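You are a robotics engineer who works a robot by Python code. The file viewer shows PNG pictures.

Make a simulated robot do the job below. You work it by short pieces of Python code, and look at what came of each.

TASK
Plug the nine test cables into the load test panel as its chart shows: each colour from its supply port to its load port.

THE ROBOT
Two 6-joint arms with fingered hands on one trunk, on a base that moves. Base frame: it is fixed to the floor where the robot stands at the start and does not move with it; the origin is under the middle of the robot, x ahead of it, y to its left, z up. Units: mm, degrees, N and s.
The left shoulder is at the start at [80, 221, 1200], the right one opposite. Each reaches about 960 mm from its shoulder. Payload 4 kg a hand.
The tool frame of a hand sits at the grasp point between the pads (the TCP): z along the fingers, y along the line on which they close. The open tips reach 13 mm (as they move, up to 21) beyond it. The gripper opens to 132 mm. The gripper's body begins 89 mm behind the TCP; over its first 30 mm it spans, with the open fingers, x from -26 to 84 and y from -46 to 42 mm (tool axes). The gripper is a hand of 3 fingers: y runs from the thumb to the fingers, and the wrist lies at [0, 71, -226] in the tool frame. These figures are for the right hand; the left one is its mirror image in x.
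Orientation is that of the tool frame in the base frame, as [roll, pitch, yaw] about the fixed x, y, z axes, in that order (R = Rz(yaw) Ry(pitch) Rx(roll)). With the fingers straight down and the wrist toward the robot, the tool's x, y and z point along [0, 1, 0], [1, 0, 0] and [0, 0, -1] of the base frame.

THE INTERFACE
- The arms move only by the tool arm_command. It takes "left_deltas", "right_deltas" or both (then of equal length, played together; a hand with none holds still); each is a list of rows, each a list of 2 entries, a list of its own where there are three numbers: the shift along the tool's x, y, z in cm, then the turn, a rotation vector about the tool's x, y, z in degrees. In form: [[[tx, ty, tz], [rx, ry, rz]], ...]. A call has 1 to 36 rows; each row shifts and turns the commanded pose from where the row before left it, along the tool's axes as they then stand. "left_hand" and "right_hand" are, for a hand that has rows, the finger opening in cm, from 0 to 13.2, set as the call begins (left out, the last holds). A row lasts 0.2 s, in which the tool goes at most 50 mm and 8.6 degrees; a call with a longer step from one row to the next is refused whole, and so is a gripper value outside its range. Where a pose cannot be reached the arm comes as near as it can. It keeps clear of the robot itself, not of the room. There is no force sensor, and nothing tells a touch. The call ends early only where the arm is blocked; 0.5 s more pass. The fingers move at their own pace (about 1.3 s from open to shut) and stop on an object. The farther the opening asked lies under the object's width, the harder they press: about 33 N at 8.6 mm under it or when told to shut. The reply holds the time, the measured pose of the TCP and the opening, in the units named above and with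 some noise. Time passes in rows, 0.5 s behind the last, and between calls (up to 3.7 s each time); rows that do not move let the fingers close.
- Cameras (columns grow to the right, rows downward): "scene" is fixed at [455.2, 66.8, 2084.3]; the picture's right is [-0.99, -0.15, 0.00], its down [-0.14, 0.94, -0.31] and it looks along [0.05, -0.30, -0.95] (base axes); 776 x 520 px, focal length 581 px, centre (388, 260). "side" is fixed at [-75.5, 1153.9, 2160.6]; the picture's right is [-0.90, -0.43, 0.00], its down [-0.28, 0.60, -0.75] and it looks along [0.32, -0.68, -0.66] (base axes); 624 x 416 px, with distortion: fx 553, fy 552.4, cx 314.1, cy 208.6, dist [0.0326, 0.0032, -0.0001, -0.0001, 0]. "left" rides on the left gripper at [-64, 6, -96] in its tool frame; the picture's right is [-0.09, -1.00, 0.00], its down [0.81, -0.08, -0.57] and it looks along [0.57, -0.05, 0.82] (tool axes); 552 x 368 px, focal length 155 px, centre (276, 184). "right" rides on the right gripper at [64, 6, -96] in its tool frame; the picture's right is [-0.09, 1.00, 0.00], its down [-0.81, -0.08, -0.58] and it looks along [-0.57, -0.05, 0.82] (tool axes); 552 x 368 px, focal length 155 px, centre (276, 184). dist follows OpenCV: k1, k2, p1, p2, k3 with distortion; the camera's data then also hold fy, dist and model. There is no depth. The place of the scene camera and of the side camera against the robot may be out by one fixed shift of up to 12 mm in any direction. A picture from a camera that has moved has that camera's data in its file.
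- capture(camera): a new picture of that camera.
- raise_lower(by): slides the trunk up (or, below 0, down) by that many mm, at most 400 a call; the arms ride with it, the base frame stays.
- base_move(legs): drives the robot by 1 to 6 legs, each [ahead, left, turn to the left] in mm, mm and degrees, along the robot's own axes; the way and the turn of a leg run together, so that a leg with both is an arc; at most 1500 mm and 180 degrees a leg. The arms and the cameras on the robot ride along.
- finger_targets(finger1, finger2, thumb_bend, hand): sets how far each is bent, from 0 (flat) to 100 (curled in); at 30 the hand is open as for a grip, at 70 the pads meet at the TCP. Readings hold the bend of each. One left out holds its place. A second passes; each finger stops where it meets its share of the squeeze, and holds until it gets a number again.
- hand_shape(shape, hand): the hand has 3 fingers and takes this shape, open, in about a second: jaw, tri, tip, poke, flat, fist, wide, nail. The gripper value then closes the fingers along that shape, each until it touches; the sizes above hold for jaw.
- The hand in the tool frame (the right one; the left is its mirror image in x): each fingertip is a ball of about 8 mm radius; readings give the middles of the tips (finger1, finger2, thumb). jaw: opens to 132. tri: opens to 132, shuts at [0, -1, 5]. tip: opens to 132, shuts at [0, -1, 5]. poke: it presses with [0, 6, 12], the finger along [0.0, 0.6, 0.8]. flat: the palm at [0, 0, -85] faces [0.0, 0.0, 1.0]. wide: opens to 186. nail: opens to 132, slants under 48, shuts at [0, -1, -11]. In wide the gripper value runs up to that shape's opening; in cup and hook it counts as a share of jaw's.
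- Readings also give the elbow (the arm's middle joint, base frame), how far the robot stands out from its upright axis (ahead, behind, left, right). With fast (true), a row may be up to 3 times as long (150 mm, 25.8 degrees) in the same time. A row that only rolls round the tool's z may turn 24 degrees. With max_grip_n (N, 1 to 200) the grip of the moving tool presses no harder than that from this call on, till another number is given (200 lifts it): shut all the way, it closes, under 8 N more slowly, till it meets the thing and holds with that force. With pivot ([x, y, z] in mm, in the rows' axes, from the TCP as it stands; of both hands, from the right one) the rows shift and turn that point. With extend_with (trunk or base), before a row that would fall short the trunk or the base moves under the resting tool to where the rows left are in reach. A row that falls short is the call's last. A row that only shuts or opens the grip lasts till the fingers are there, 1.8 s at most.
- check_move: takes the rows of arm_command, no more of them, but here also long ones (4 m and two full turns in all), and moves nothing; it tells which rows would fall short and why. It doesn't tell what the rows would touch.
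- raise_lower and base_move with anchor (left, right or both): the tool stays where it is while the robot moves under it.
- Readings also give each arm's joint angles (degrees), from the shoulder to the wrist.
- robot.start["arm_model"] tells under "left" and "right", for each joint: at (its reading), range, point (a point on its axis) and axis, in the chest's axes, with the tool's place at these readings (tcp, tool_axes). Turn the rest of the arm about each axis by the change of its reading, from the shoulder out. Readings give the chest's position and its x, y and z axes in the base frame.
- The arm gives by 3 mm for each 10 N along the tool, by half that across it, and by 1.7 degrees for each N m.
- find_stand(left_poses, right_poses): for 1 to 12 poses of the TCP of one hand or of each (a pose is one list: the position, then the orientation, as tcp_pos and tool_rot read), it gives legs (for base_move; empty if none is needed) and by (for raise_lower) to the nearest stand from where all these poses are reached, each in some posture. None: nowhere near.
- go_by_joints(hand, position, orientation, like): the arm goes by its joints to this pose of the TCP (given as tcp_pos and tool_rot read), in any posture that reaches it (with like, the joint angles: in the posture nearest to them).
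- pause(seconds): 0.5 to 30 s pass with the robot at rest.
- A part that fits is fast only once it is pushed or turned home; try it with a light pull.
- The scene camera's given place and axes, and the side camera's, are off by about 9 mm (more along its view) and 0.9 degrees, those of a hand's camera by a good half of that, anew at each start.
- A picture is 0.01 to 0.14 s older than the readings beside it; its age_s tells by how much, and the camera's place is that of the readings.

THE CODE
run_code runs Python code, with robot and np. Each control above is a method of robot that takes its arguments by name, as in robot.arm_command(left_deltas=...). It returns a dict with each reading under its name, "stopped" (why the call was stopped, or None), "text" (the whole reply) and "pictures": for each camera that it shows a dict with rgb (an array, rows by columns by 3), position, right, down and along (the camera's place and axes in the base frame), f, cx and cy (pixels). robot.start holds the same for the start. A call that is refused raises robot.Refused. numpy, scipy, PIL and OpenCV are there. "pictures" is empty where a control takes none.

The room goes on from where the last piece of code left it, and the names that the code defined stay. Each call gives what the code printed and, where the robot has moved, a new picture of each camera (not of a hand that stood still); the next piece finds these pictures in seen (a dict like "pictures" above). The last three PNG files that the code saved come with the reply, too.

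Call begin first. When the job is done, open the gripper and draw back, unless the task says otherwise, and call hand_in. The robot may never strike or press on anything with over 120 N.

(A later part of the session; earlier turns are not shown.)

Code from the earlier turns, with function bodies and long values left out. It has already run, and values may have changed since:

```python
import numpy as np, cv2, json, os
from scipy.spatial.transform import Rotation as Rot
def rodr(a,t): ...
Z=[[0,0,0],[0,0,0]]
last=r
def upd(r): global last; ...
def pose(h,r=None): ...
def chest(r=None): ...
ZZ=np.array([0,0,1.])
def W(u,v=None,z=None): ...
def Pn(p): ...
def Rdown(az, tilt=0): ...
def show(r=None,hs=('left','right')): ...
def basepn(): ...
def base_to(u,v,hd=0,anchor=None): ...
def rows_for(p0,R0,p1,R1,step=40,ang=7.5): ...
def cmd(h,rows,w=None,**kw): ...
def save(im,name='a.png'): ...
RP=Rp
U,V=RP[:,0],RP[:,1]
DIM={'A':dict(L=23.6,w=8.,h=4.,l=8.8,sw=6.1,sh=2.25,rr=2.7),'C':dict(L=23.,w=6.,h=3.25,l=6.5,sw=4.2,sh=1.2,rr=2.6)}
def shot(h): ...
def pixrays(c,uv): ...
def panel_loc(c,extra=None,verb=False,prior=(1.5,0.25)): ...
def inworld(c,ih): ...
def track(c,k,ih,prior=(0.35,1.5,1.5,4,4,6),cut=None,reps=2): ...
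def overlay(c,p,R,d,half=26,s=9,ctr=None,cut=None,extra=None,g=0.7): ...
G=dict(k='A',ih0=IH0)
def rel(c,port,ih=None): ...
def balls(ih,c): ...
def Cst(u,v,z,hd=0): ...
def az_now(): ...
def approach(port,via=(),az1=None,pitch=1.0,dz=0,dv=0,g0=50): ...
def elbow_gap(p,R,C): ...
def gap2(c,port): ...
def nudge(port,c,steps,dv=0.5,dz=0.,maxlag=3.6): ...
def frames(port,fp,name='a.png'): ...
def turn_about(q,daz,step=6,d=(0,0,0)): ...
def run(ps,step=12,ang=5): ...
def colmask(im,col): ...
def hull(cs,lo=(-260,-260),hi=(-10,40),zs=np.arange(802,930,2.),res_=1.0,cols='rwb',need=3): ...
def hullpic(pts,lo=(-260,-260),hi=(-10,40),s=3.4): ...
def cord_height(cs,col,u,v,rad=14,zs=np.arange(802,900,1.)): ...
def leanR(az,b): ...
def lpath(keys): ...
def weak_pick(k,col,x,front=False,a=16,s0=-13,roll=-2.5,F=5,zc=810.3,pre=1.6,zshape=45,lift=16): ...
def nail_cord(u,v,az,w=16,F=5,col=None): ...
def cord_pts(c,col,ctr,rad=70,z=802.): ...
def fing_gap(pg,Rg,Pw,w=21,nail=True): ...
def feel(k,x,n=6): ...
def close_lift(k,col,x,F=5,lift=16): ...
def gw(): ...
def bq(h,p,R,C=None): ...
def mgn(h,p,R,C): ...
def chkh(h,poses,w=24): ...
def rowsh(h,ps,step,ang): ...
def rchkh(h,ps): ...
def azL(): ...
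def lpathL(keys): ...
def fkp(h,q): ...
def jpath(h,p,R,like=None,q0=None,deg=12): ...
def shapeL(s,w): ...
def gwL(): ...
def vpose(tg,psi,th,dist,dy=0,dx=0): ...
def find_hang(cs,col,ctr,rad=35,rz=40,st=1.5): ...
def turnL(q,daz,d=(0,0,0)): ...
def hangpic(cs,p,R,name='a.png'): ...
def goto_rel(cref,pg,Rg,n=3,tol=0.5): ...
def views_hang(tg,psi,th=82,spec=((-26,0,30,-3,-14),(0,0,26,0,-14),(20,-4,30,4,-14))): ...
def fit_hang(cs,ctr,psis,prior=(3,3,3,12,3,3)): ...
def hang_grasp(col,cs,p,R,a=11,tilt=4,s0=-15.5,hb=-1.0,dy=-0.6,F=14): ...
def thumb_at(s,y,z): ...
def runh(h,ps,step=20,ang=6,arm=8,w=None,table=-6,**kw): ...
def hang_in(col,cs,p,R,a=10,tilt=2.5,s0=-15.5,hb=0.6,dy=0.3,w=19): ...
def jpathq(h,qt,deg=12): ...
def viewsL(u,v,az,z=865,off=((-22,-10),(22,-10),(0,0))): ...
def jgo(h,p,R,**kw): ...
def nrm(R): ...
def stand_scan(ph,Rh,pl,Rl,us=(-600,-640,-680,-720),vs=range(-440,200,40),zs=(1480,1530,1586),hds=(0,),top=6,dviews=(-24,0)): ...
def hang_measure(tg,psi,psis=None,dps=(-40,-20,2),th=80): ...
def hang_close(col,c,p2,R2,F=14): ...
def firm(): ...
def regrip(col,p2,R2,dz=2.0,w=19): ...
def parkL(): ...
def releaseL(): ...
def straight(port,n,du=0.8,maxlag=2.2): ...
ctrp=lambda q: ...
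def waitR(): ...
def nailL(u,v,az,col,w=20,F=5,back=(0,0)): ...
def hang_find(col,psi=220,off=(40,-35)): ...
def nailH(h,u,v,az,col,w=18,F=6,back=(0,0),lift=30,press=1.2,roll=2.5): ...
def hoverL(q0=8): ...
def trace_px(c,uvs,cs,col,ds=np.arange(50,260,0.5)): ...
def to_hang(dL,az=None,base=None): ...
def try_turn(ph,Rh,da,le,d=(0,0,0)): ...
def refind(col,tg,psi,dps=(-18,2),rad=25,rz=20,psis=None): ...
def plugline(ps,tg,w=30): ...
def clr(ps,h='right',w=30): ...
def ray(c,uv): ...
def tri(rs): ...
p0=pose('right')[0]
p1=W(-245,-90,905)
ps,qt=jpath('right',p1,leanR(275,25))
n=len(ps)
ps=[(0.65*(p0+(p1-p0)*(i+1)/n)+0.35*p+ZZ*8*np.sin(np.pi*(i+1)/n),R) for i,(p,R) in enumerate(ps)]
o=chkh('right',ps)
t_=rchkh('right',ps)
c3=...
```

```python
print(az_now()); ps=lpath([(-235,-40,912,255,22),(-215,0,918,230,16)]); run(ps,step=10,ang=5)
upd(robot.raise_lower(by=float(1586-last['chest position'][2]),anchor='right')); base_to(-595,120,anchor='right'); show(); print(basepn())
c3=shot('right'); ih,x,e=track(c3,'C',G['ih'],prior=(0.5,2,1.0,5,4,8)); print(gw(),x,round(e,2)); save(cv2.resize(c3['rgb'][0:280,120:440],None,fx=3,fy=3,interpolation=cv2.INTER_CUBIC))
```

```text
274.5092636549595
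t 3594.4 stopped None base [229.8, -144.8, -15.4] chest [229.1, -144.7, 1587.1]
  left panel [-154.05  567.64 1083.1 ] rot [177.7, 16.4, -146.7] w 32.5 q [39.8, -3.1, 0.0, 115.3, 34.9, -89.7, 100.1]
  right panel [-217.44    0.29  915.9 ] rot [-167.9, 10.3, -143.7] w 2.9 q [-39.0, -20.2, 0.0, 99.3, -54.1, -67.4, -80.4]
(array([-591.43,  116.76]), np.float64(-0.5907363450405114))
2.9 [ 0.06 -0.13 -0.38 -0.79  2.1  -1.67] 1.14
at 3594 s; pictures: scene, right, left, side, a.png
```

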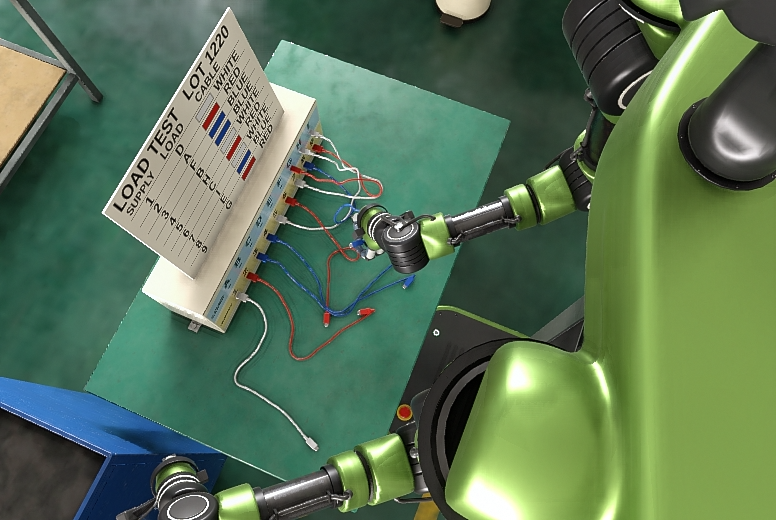

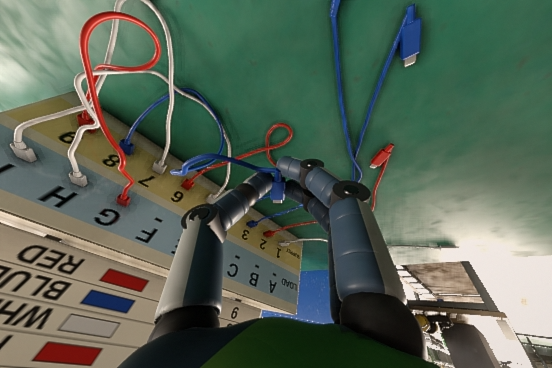

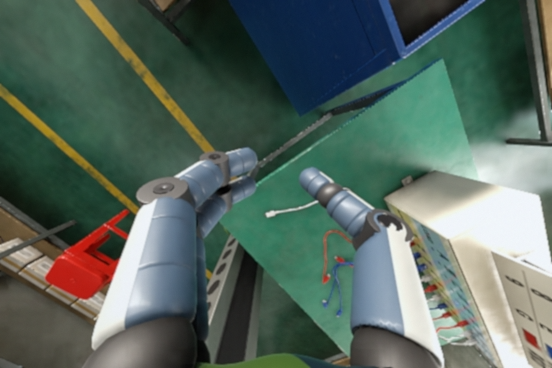

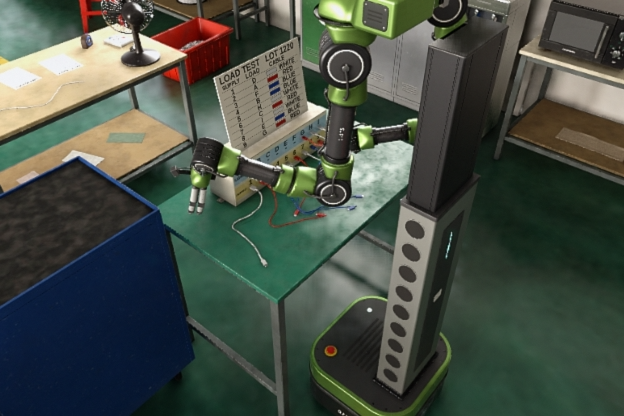

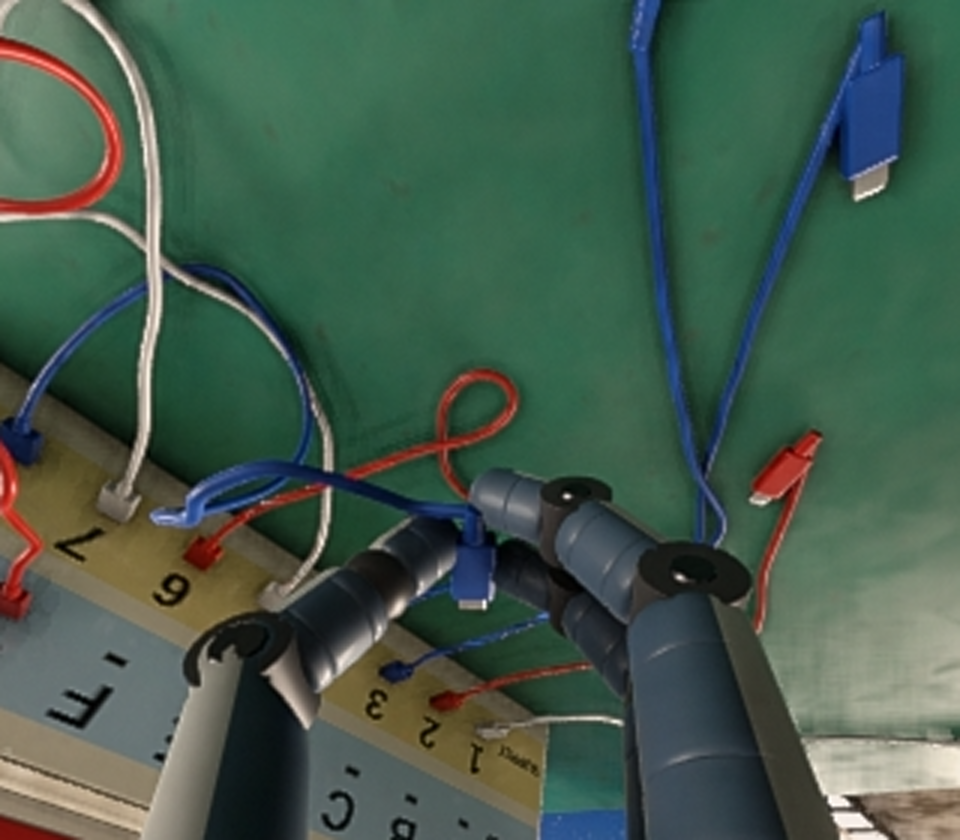

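```python
G['ih0']=G['ih']=G['fit']=ih; run(lpath([(-185,15,920,205,12),(-140,10,920,187,9)]),step=10,ang=5); c=approach('E'); print(rel(c,'E')); save(np.hstack([overlay(c,*inworld(c,G['ih']),d,half=30,s=8) for d in (None,DIM['C'])]))
```

```text
in hand [ 0.    0.19 -0.09 -2.2   1.   -0.5 ] 0.99 w 2.9
  in hand [ 0.02  0.81 -0.25  1.51 10.92 -3.12] 0.95 w 2.8
  front extents at home [-18.11 -11.45  -9.46 -28.19 -26.78] f0 -1.92
[-16.37  -0.98  -1.42  -0.97  -3.97   1.8 ]
at 3600 s; pictures: scene, right, side, a.png
```

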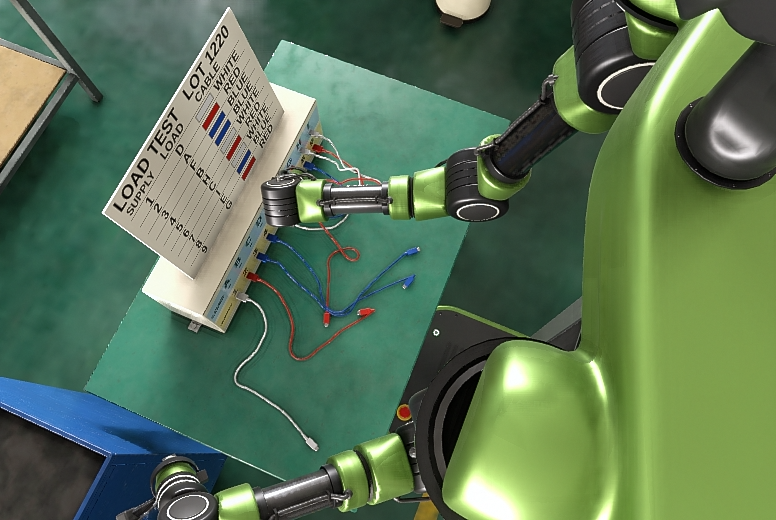

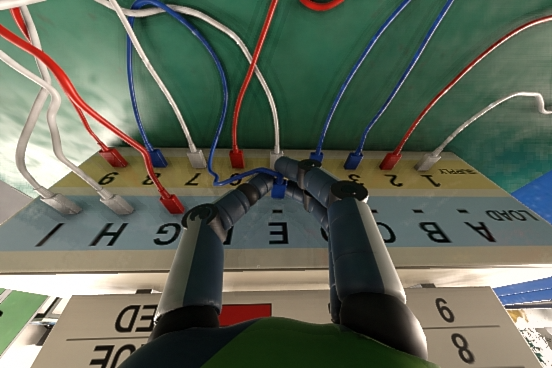

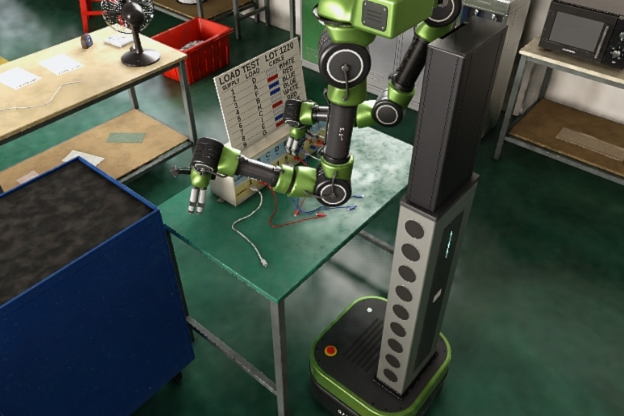

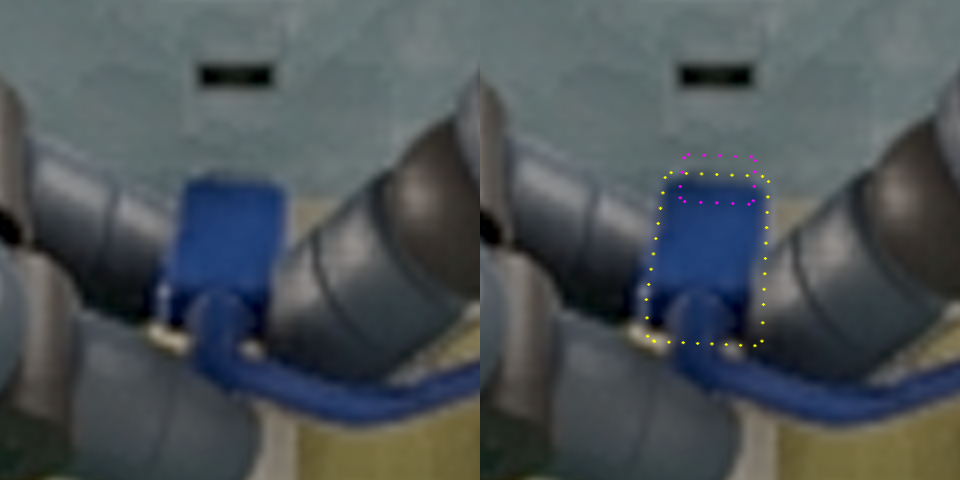

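```python
def refit(c,ps=(0,10,20,30),prior=(0.5,1.5,1.0,5,10,6)):
    out=[]
    for pt in ps:
        p,R=G['ih0']; T=rodr([0,1,0],np.radians(pt)); piv=np.array([-17,0,0.]); ih_=(p+R@piv-R@T@piv,R@T); ih,x,e=track(c,'C',ih_,prior=prior); out.append((e,ih))
    out.sort(key=lambda t:t[0]); ih0=G['ih0']
    for e,ih in out: print(round(e,3),np.r_[ih0[1].T@(ih[0]-ih0[0]),np.degrees(Rot.from_matrix(ih0[1].T@ih[1]).as_rotvec())],balls(ih,c).ravel())
    return out[0][1]
c1=panel_loc(shot('right')); ih=refit(c1); print(gw(),last['right_fingertips'],rel(c1,'E',ih))
save(np.hstack([overlay(c,*inworld(c,ih),None,half=24,s=8),overlay(c1,*inworld(c1,ih),None,half=24,s=8),overlay(c1,*inworld(c1,ih),DIM['C'],half=24,s=8)]))
```

```text
0.791 [-0.23  0.55 -2.67  2.71 12.42 -2.69] [-34.48   2.57  -8.89 -13.75  11.52  -0.46 -21.84 -12.17  -0.6 ]
0.81 [-0.42  0.51 -2.46  2.35 12.39 -2.71] [-34.27   2.63  -9.02 -13.54  11.55  -0.54 -21.6  -12.15  -0.83]
0.824 [ 0.03  0.52 -2.94  2.28 12.34 -2.75] [-34.82   2.6   -8.61 -14.09  11.53  -0.14 -22.13 -12.18  -0.45]
0.827 [-0.51  0.84 -5.43  2.86 19.22 -2.3 ] [-33.81   2.55 -10.2  -14.19  11.42   0.64 -22.3  -12.24  -0.48]
2.8 [[12.3, 8.1, 6.1], [-11.3, 13.0, 5.6], [0.3, -9.1, 3.6]] [-16.57  -0.6   -3.6   -1.3  -10.5    4.74]
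at 3600 s; pictures: a.png
```

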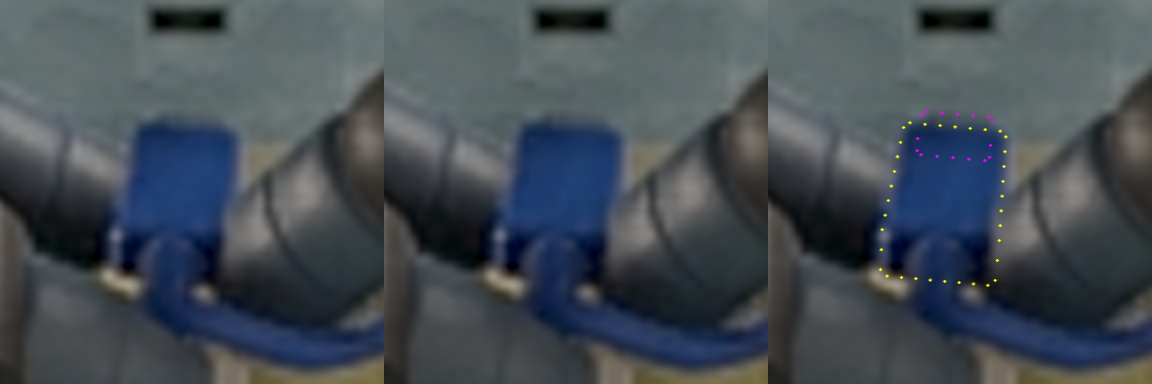

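```python
G['ih0']=G['ih']=G['fit']=ih; pics=[c1]
cmd('right',[Z,Z],max_grip_n=20); c2=panel_loc(shot('right')); pics.append(c2); ih=refit(c2,ps=(0,),prior=(0.5,1.5,1.0,5,6,6)); print(gw())
def leanstep(c,deg,d=(0,0,0)):
    pp,Rp=inworld(c,G['ih']); q=pp+Rp@[-17,0,0]; T=rodr(V,-np.radians(deg)); return cmd('right',rows_for(c['tp'],c['tR'],q+T@(c['tp']-q)+RP@np.array(d,float),T@c['tR'],5,3)+[Z])
for i in range(2):
    leanstep(pics[-1],6); c2=panel_loc(shot('right')); pics.append(c2); ih=refit(c2,ps=(0,),prior=(0.5,1.5,1.0,5,6,6)); print(rel(c2,'E',ih))
save(np.hstack([overlay(q,*inworld(q,G['ih']),None,half=22,s=7) for q in pics]))
```

```text
0.724 [-0.25  0.29 -1.8   0.09  8.95 -2.3 ] [-33.88  -1.33 -10.73 -13.98  10.68  -0.83 -20.84 -12.6   -2.28]
3.1
0.89 [-0.49 -0.6  -3.28  0.54 15.98 -5.14] [-31.37  -3.34 -11.83 -14.53  10.88  -1.19 -20.04 -12.72  -3.19]
[-18.22  -1.23  -5.79  -5.23 -20.96   4.42]
1.068 [ 0.02  0.16  0.22 -3.16  2.09  1.2 ] [-34.18  -3.09  -5.48 -12.24  12.52  -0.95 -22.69 -10.03  -1.68]
[-16.27  -0.03   1.48   0.    -0.6    1.71]
at 3605 s; pictures: scene, right, side, a.png
```

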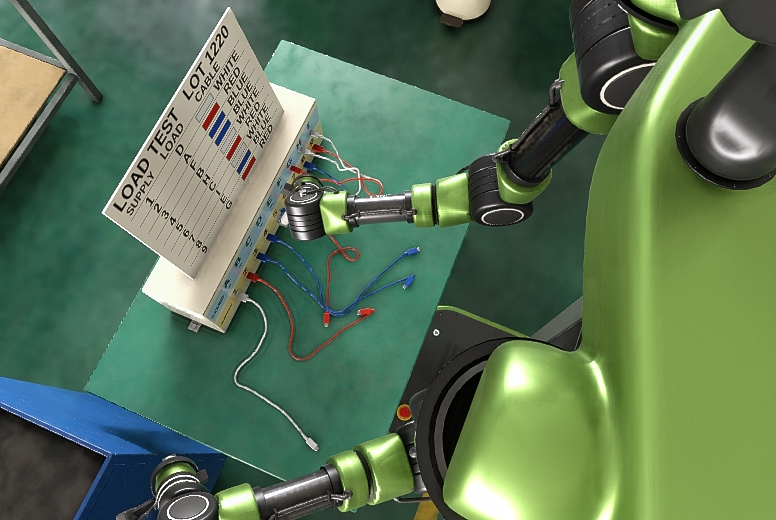

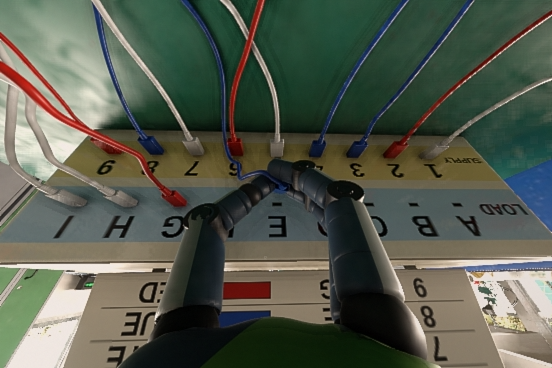

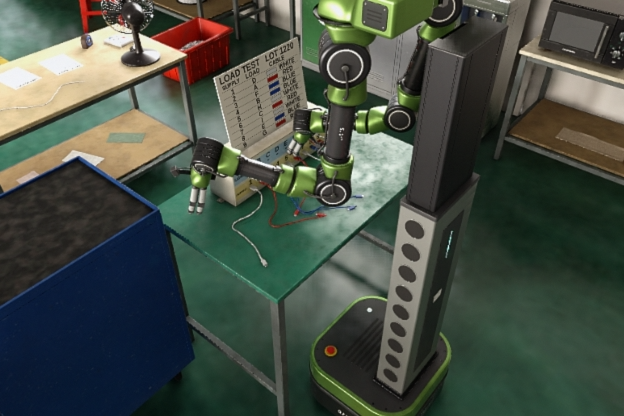

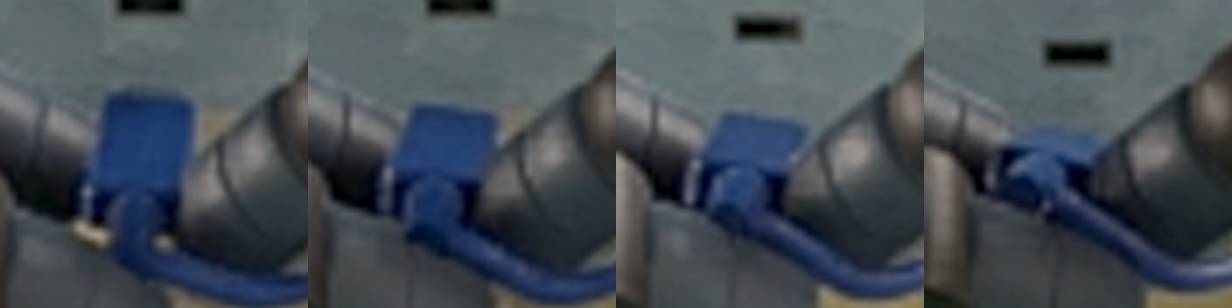

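```python
cmd('right',[Z],max_grip_n=7); run(lpath([(-120,5,915,190,18),(-200,0,895,205,18)]),step=12,ang=5); c3=shot('right'); print(gw(),last['right_fingertips']); save(cv2.resize(c3['rgb'][0:280,120:440],None,fx=3,fy=3,interpolation=cv2.INTER_CUBIC))
```

```text
2.1 [[12.2, 4.3, 2.7], [-12.1, 14.1, 7.1], [0.4, -7.3, 2.8]]
at 3610 s; pictures: scene, right, side, a.png
```

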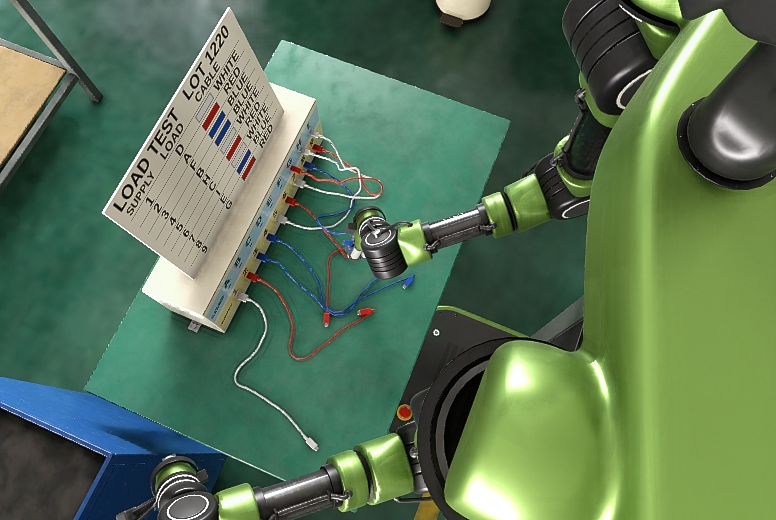

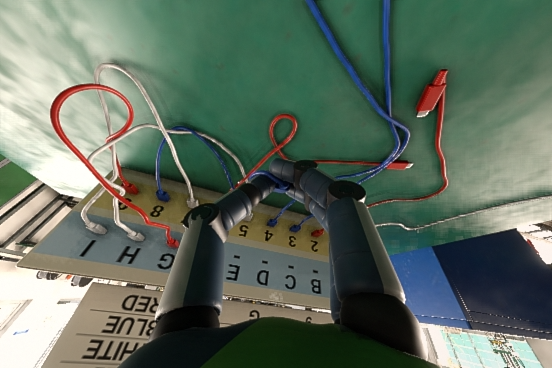

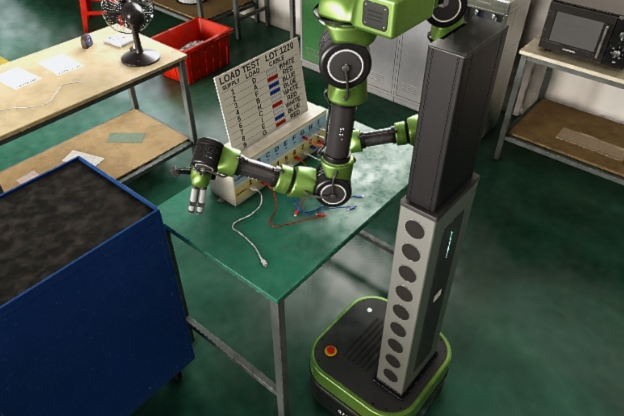

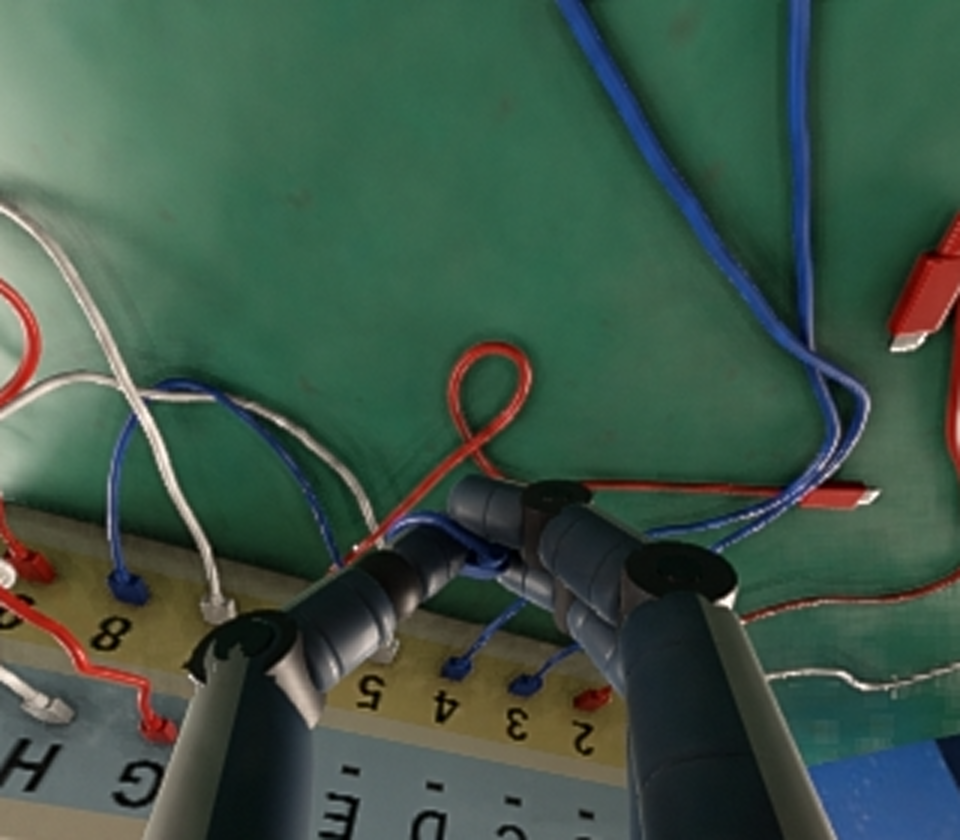

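```python
run(lpath([(-220,-10,895,230,18)]),step=10,ang=5); base_to(-760,25,anchor='right'); upd(robot.raise_lower(by=float(1536-last['chest position'][2]),anchor='right'))
run(lpath([(-240,-50,890,255,22),(-265,-90,880,278,28)]),step=10,ang=5); show(); c3=shot('right'); print(gw(),last['right_fingertips']); save(cv2.resize(c3['rgb'][0:280,120:440],None,fx=3,fy=3,interpolation=cv2.INTER_CUBIC))
```

```text
t 3621.6 stopped None base [40.2, -190.5, -15.1] chest [43.5, -189.2, 1536.9]
  left panel [-322.19  474.36 1033.  ] rot [177.7, 16.3, -146.4] w 32.5 q [39.8, -3.2, 0.0, 115.2, 34.9, -89.6, 100.0]
  right panel [-263.94  -91.03  880.7 ] rot [-152.2, -3.7, -98.0] w 2.2 q [-21.0, -14.2, 0.0, 90.8, -57.6, -17.0, -121.6]
2.2 [[12.2, 4.3, 2.7], [-12.1, 14.1, 7.1], [0.4, -7.3, 2.8]]
at 3622 s; pictures: scene, right, left, side, a.png
```

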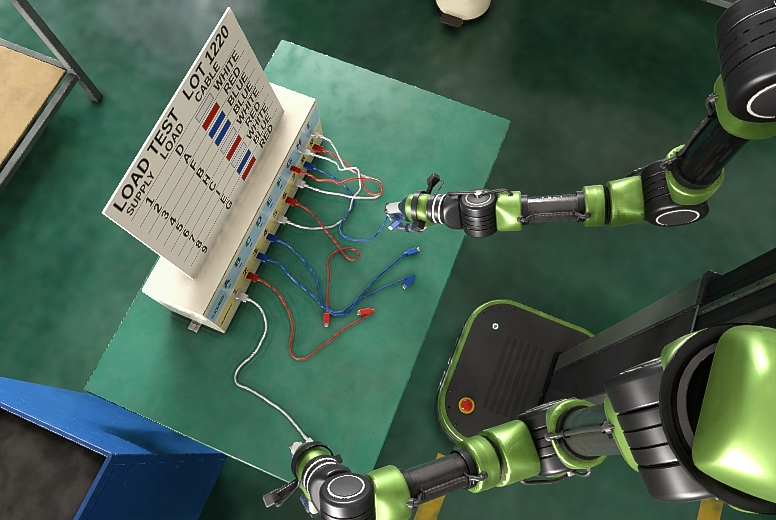

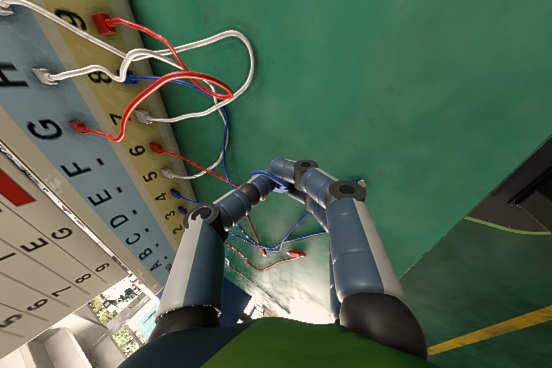

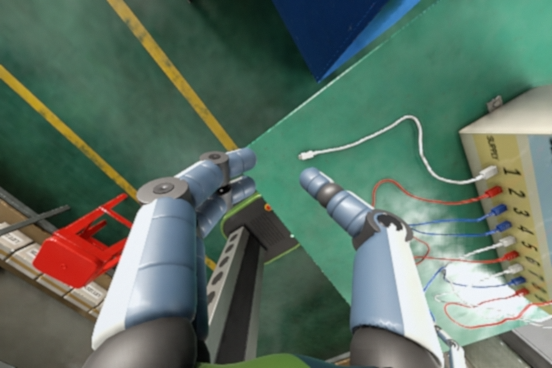

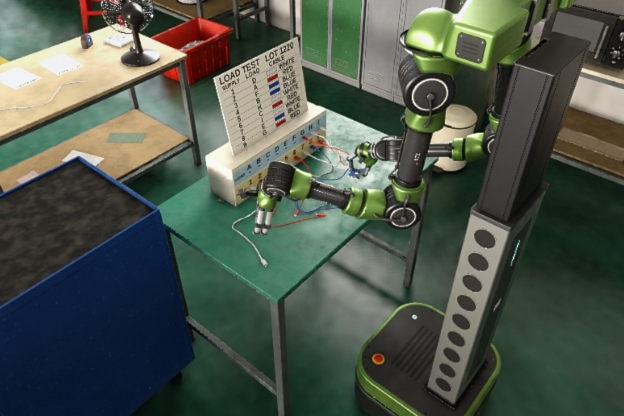

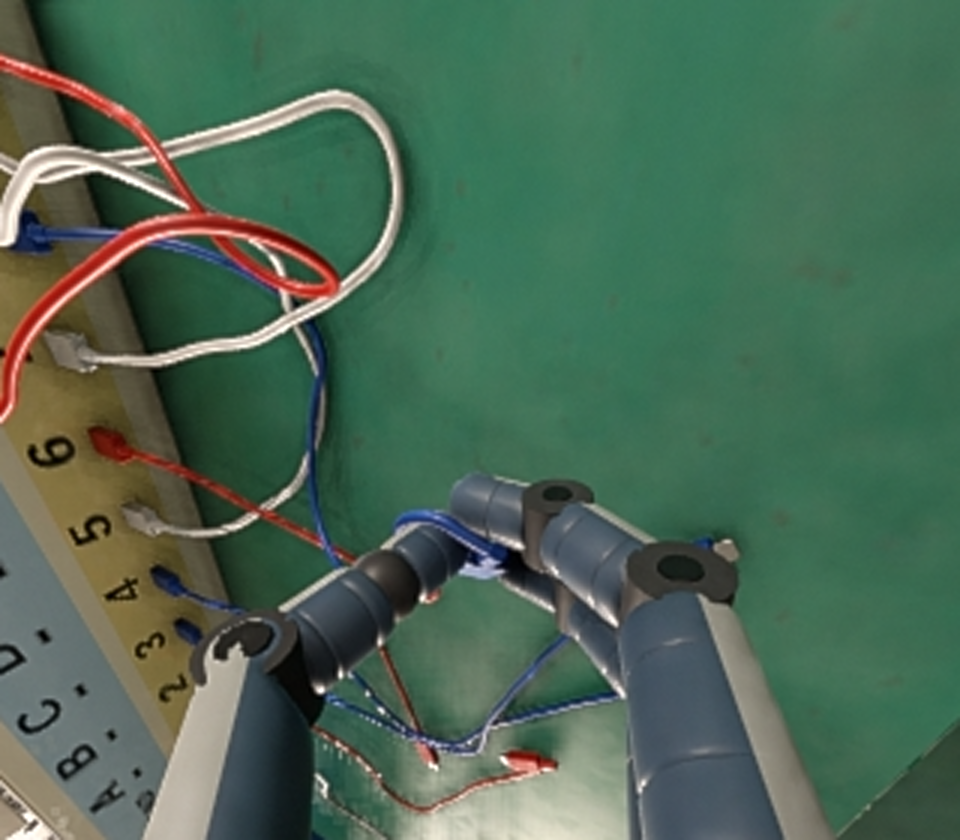

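```python
p0=pose('right')[0]; p1=W(-335,-125,862); R1=Rdown(326,74); print(mgn('right',p1,R1,chest())); ps,qt=jpath('right',p1,R1); n=len(ps)
ps=[(0.7*(p0+(p1-p0)*(i+1)/n)+0.3*p+ZZ*6*np.sin(np.pi*(i+1)/n),R) for i,(p,R) in enumerate(ps)]; o=chkh('right',ps); t_=rchkh('right',ps); print(qt.round(),o,t_[:140])
if o['joint']>3 and 'every row' in t_:
    runh('right',ps,step=10,ang=5); c3=shot('right'); print(gw()); show(); save(cv2.resize(c3['rgb'][0:280,120:440],None,fx=3,fy=3,interpolation=cv2.INTER_CUBIC))
```

```text
(47, array([ -45.63,  -14.98,    0.  ,   66.79, -116.9 ,  -42.71, -125.36]))
[ -46.  -15.    0.   67. -117.  -43. -125.] {'joint': 38, 'table': 39, 'panel': 230, 'arm': 264} every row is in reach
right fingertips at the last pose, as now bent (base frame): [[417.0, -452.0, 872.0], [408.0, -456.0, 848.0], [423.0, 
2.2
t 3625.6 stopped None base [40.3, -190.5, -15.1] chest [43.4, -189.0, 1536.9]
  left panel [-322.48  474.28 1033.  ] rot [177.7, 16.3, -146.4] w 32.5 q [39.8, -3.2, 0.0, 115.2, 34.9, -89.6, 100.0]
  right panel [-334.57 -125.12  861.2 ] rot [-179.5, -74.1, -49.1] w 2.2 q [-46.0, -15.2, 0.0, 67.1, -117.1, -42.8, -125.2]
at 3626 s; pictures: scene, right, side, a.png
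```

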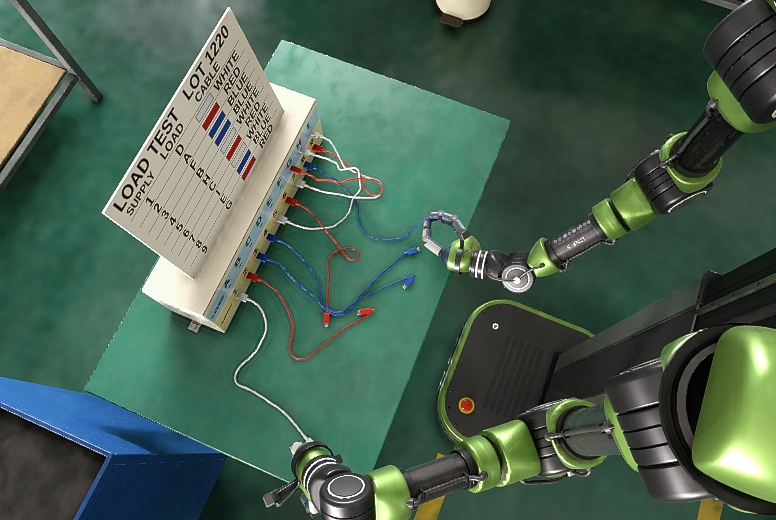

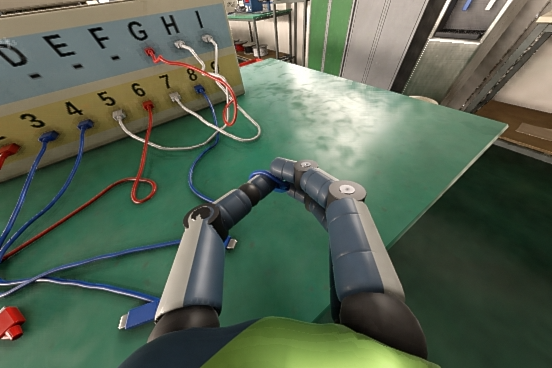

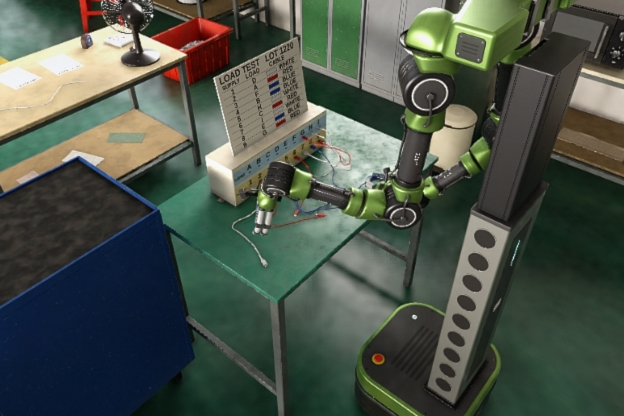

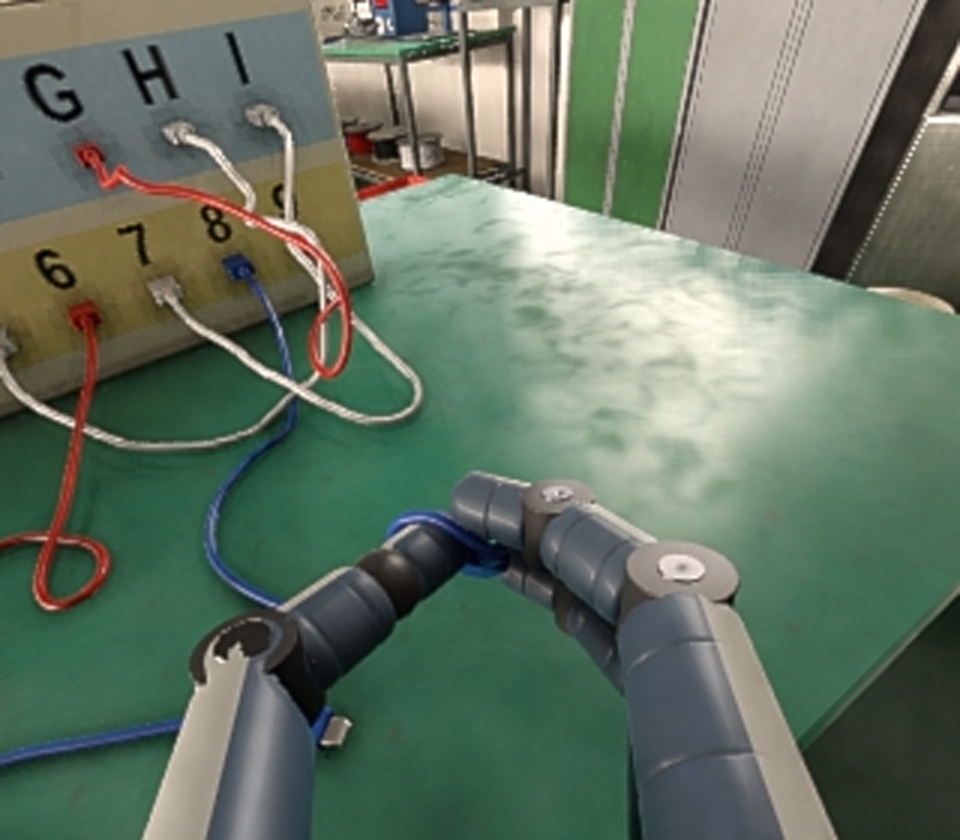

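```python
print(last['left_shape']); pL=W(-245,-70,950); print(mgn('left',pL,Rdown(200),chest())); ps,qt=jpath('left',pL,Rdown(200)); print(qt.round(),chkh('left',ps),min(Pn(p)[2] for p,R in ps)); runh('left',ps,step=35,ang=7.5,w=30)
csL=[]
for P_ in ((-250,-55,900),(-240,-110,905),(-265,-85,885)):
    runh('left',[(W(P_),Rdown(200))],step=20); csL.append(shot('left'))
show(); print(chkh('left',[(W(-285,-100,850),Rdown(200))]))
save(np.hstack([cv2.resize(q['rgb'][40:280,170:390],None,fx=2,fy=2,interpolation=cv2.INTER_CUBIC) for q in csL]))
```

```text
jaw
(36, array([-30.86,  15.86,   0.  ,  78.43,  26.75, -63.88, 135.8 ]))
[-31.  16.   0.  78.  27. -64. 136.] {'joint': 26, 'table': 136, 'panel': 154, 'arm': 82} 950.0
t 3634.3 stopped None base [40.2, -190.5, -15.1] chest [43.1, -190.1, 1535.9]
  left panel [-265.19  -84.74  886.1 ] rot [179.9, -0.1, -174.5] w 29.0 q [-33.8, 15.3, 0.0, 68.7, 27.8, -53.3, 133.7]
  right panel [-334.38 -125.07  860.9 ] rot [-179.5, -74.1, -49.1] w 2.2 q [-46.1, -15.3, 0.0, 67.2, -116.9, -42.9, -125.4]
{'joint': 39, 'table': 36, 'panel': 185, 'arm': -2}
at 3634 s; pictures: scene, left, side, a.png
```

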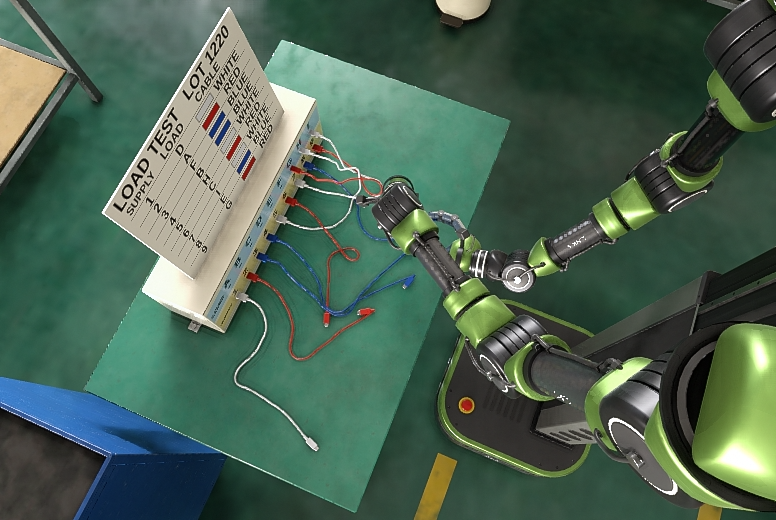

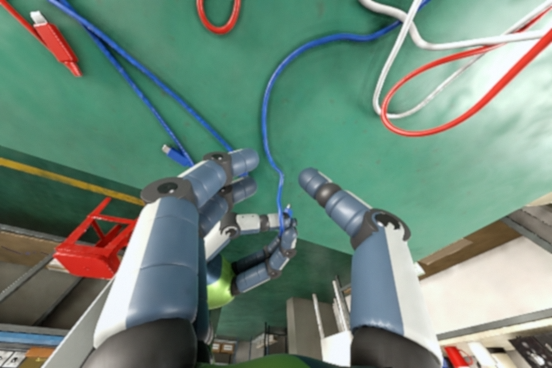

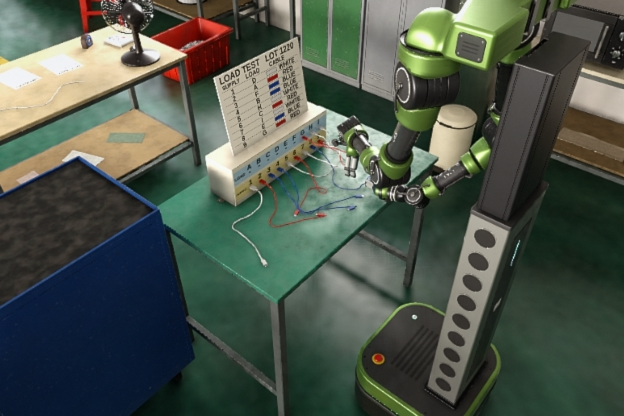

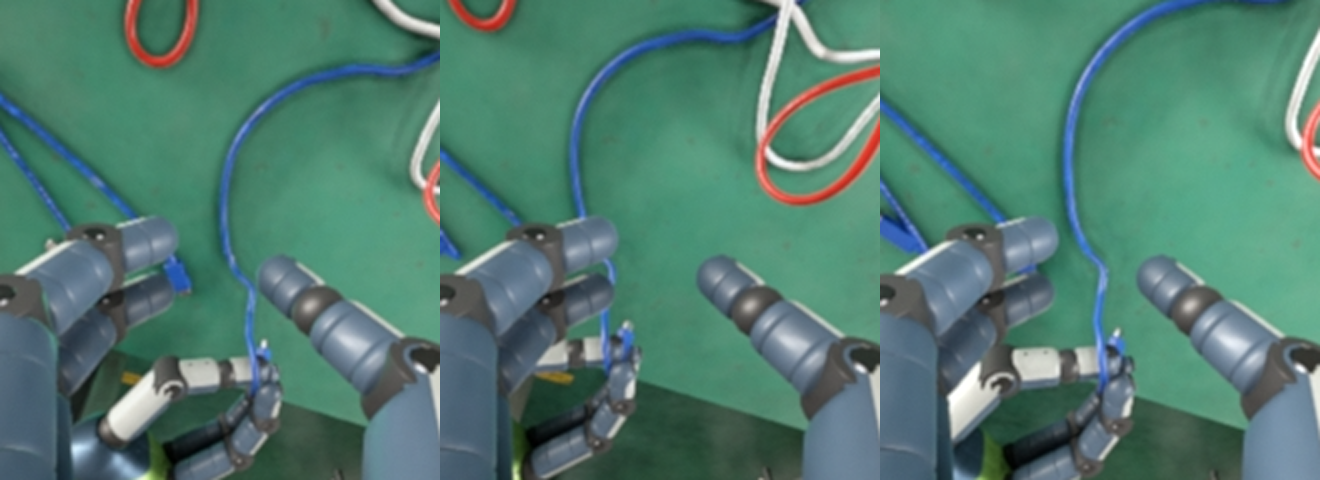

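```python
def cordpx(c,col,rows,x0,x1):
    m=colmask(c['rgb'],col); out=[]
    for y in rows:
        r=cv2.GaussianBlur(m[y-1:y+2].mean(0)[None].astype(np.float32),(0,0),1.0)[0][x0:x1]; i=r.argmax(); lo,hi=max(i-3,0),i+4; out.append((round(float(x0+(r[lo:hi]*np.arange(len(r))[lo:hi]).sum()/max(r[lo:hi].sum(),1e-6)),1),y))
    return out
uvs=cordpx(csL[2],'b',(230,220,210,200,190,180,170,160,150,135),262,284); Pc=trace_px(csL[2],uvs,csL[:2],'b')
```

```text
(281.2, 230) [-331.6 -123.4  870.3] 1.17 2
(280.5, 220) [-320.2 -116.8  867.7] 0.4 2
(280.5, 210) [-312.8 -113.2  861.1] 0.99 2
(278.2, 200) [-314.  -111.4  844.8] 0.99 2
(279.3, 190) [-308.2 -110.1  833.5] 0.49 1
(262.0, 180) [-252.8  -70.   911.4] 0.49 1
(278.0, 170) [-278.9  -93.6  843.8] 0.46 1
(270.2, 160) [-281.   -85.3  825.2] 0.47 1
(266.3, 150) [-278.   -78.5  811.2] 0.56 1
(264.2, 135) [-266.1  -70.1  802.2] 1.11 2
at 3634 s; pictures: none, as the robot has not moved
```

```python
def triw(cs,uvs):
    rs=[(q['position'],(lambda d:d/np.linalg.norm(d))(pixrays(q,np.array([uv],float))[0])) for q,uv in zip(cs,uvs)]; return tri(rs)
print(triw(csL,[(295.5,184),(255.5,173),(281.5,176)]))
runh('left',[(W(-268,-62,875),Rdown(200))],step=20,w=44); c4=shot('left'); runh('left',[(W(-255,-100,875),Rdown(200))],step=20); c5=shot('left')
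uvs=cordpx(c4,'b',(215,205,195,185,175,165,155,145),272,305); Pc=trace_px(c4,uvs,[c5]+csL,'b')
save(np.hstack([cv2.resize(q['rgb'][40:280,170:390],None,fx=2.5,fy=2.5,interpolation=cv2.INTER_CUBIC) for q in (c4,c5)]))
```

```text
(array([-295., -106.,  820.]), [1, 1, 2])
(298.6, 215) [-313.3 -111.7  849.3] 2.33 4
(298.0, 205) [-310.1 -110.8  837. ] 1.67 3
(299.6, 195) [-304.1 -111.   825.5] 0.69 3
(299.3, 185) [-294.9 -106.   819.9] 1.65 4
(290.8, 175) [-291.9  -93.8  810.7] 1.7 3
(285.9, 165) [-284.8  -83.8  805.7] 1.62 3
(283.7, 155) [-274.7  -75.6  805.4] 1.86 3
(282.8, 145) [-265.4  -69.8  803.4] 2.42 4
at 3636 s; pictures: scene, left, side, a.png
```

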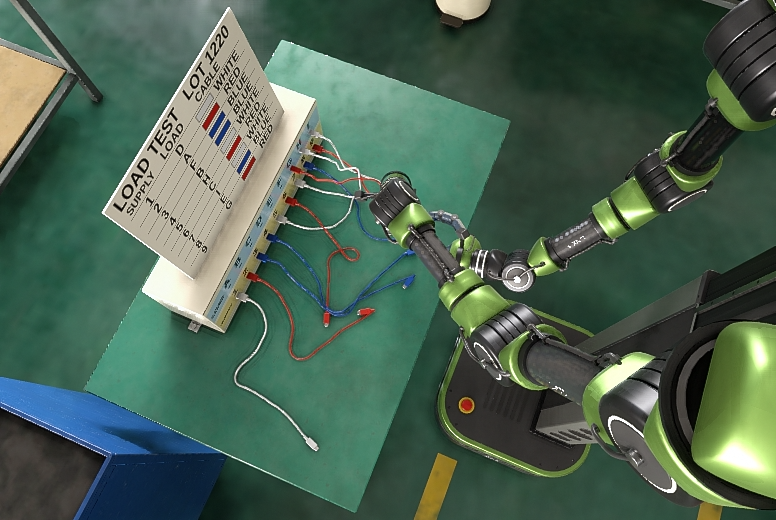

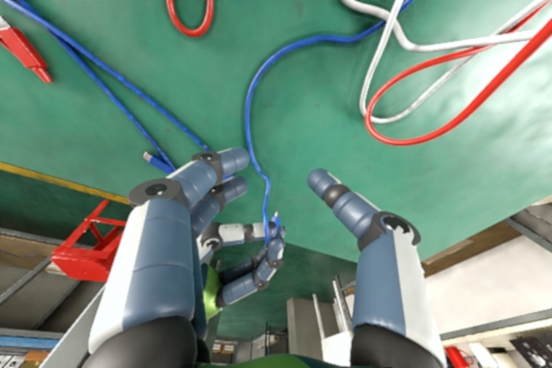

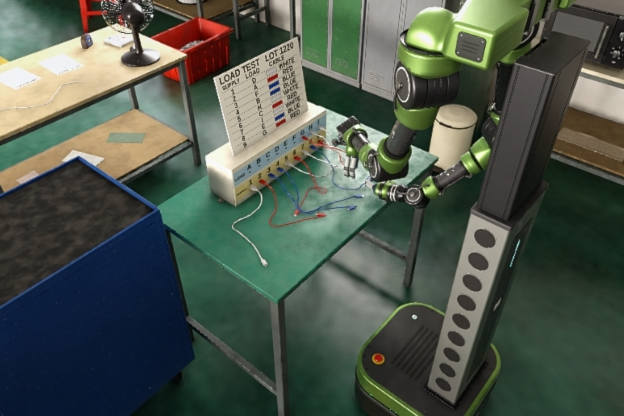

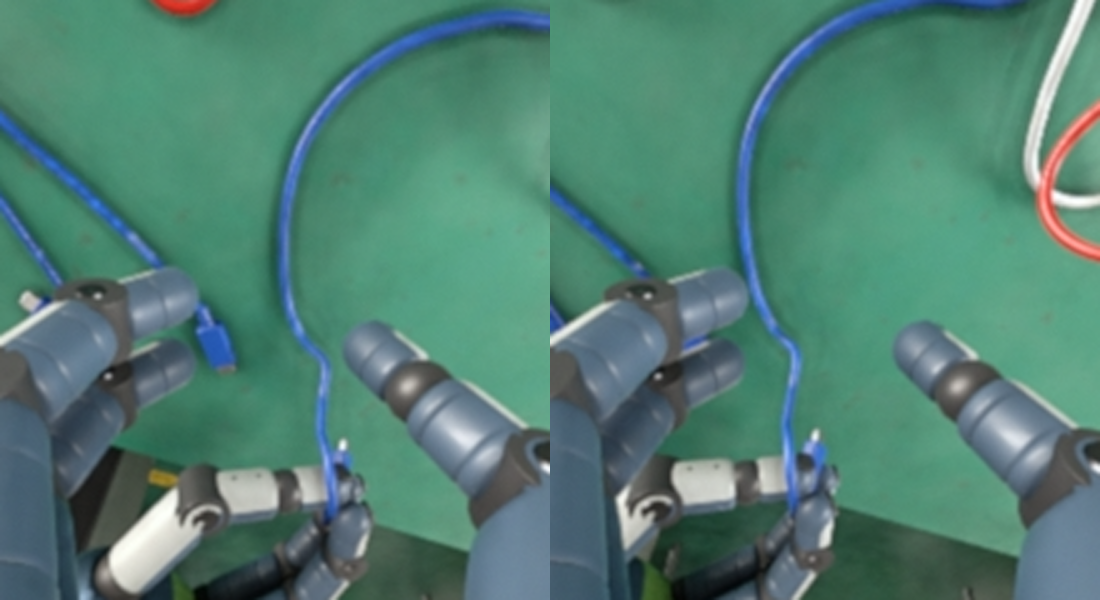

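```python
runh('right',[(W(-368,-138,868),Rdown(326,82))],step=6,ang=3); upd(robot.pause(seconds=1)); csL=[]
for P_ in ((-272,-125,890),(-270,-100,875),(-290,-72,885)):
    runh('left',[(W(P_),Rdown(200))],step=20); csL.append(shot('left'))
c4=csL[2]; uvs=cordpx(c4,'b',(225,215,205,195,185,175,165,155,145),272,312); Pc=trace_px(c4,uvs,csL[:2],'b'); print(gw())
save(np.hstack([cv2.resize(q['rgb'][40:280,170:390],None,fx=2,fy=2,interpolation=cv2.INTER_CUBIC) for q in csL]))
```

```text
(297.8, 225) [-344.7 -125.4  865.7] 1.01 2
(297.1, 215) [-340.2 -123.3  855.5] 1.06 2
(299.3, 205) [-334.4 -124.4  844.2] 0.88 2
(303.1, 195) [-324.8 -125.2  835.9] 0.73 2
(301.0, 185) [-317.3 -118.9  828.6] 1.06 2
(296.7, 175) [-311.  -110.3  821.2] 1.09 2
(295.6, 165) [-254.9  -63.4  925.3] 0.75 1
(296.3, 155) [-290.6  -98.7  815.5] 1.19 2
(297.9, 145) [-280.1  -94.9  813.6] 1.22 2
2.2
at 3643 s; pictures: scene, right, left, side, a.png
```

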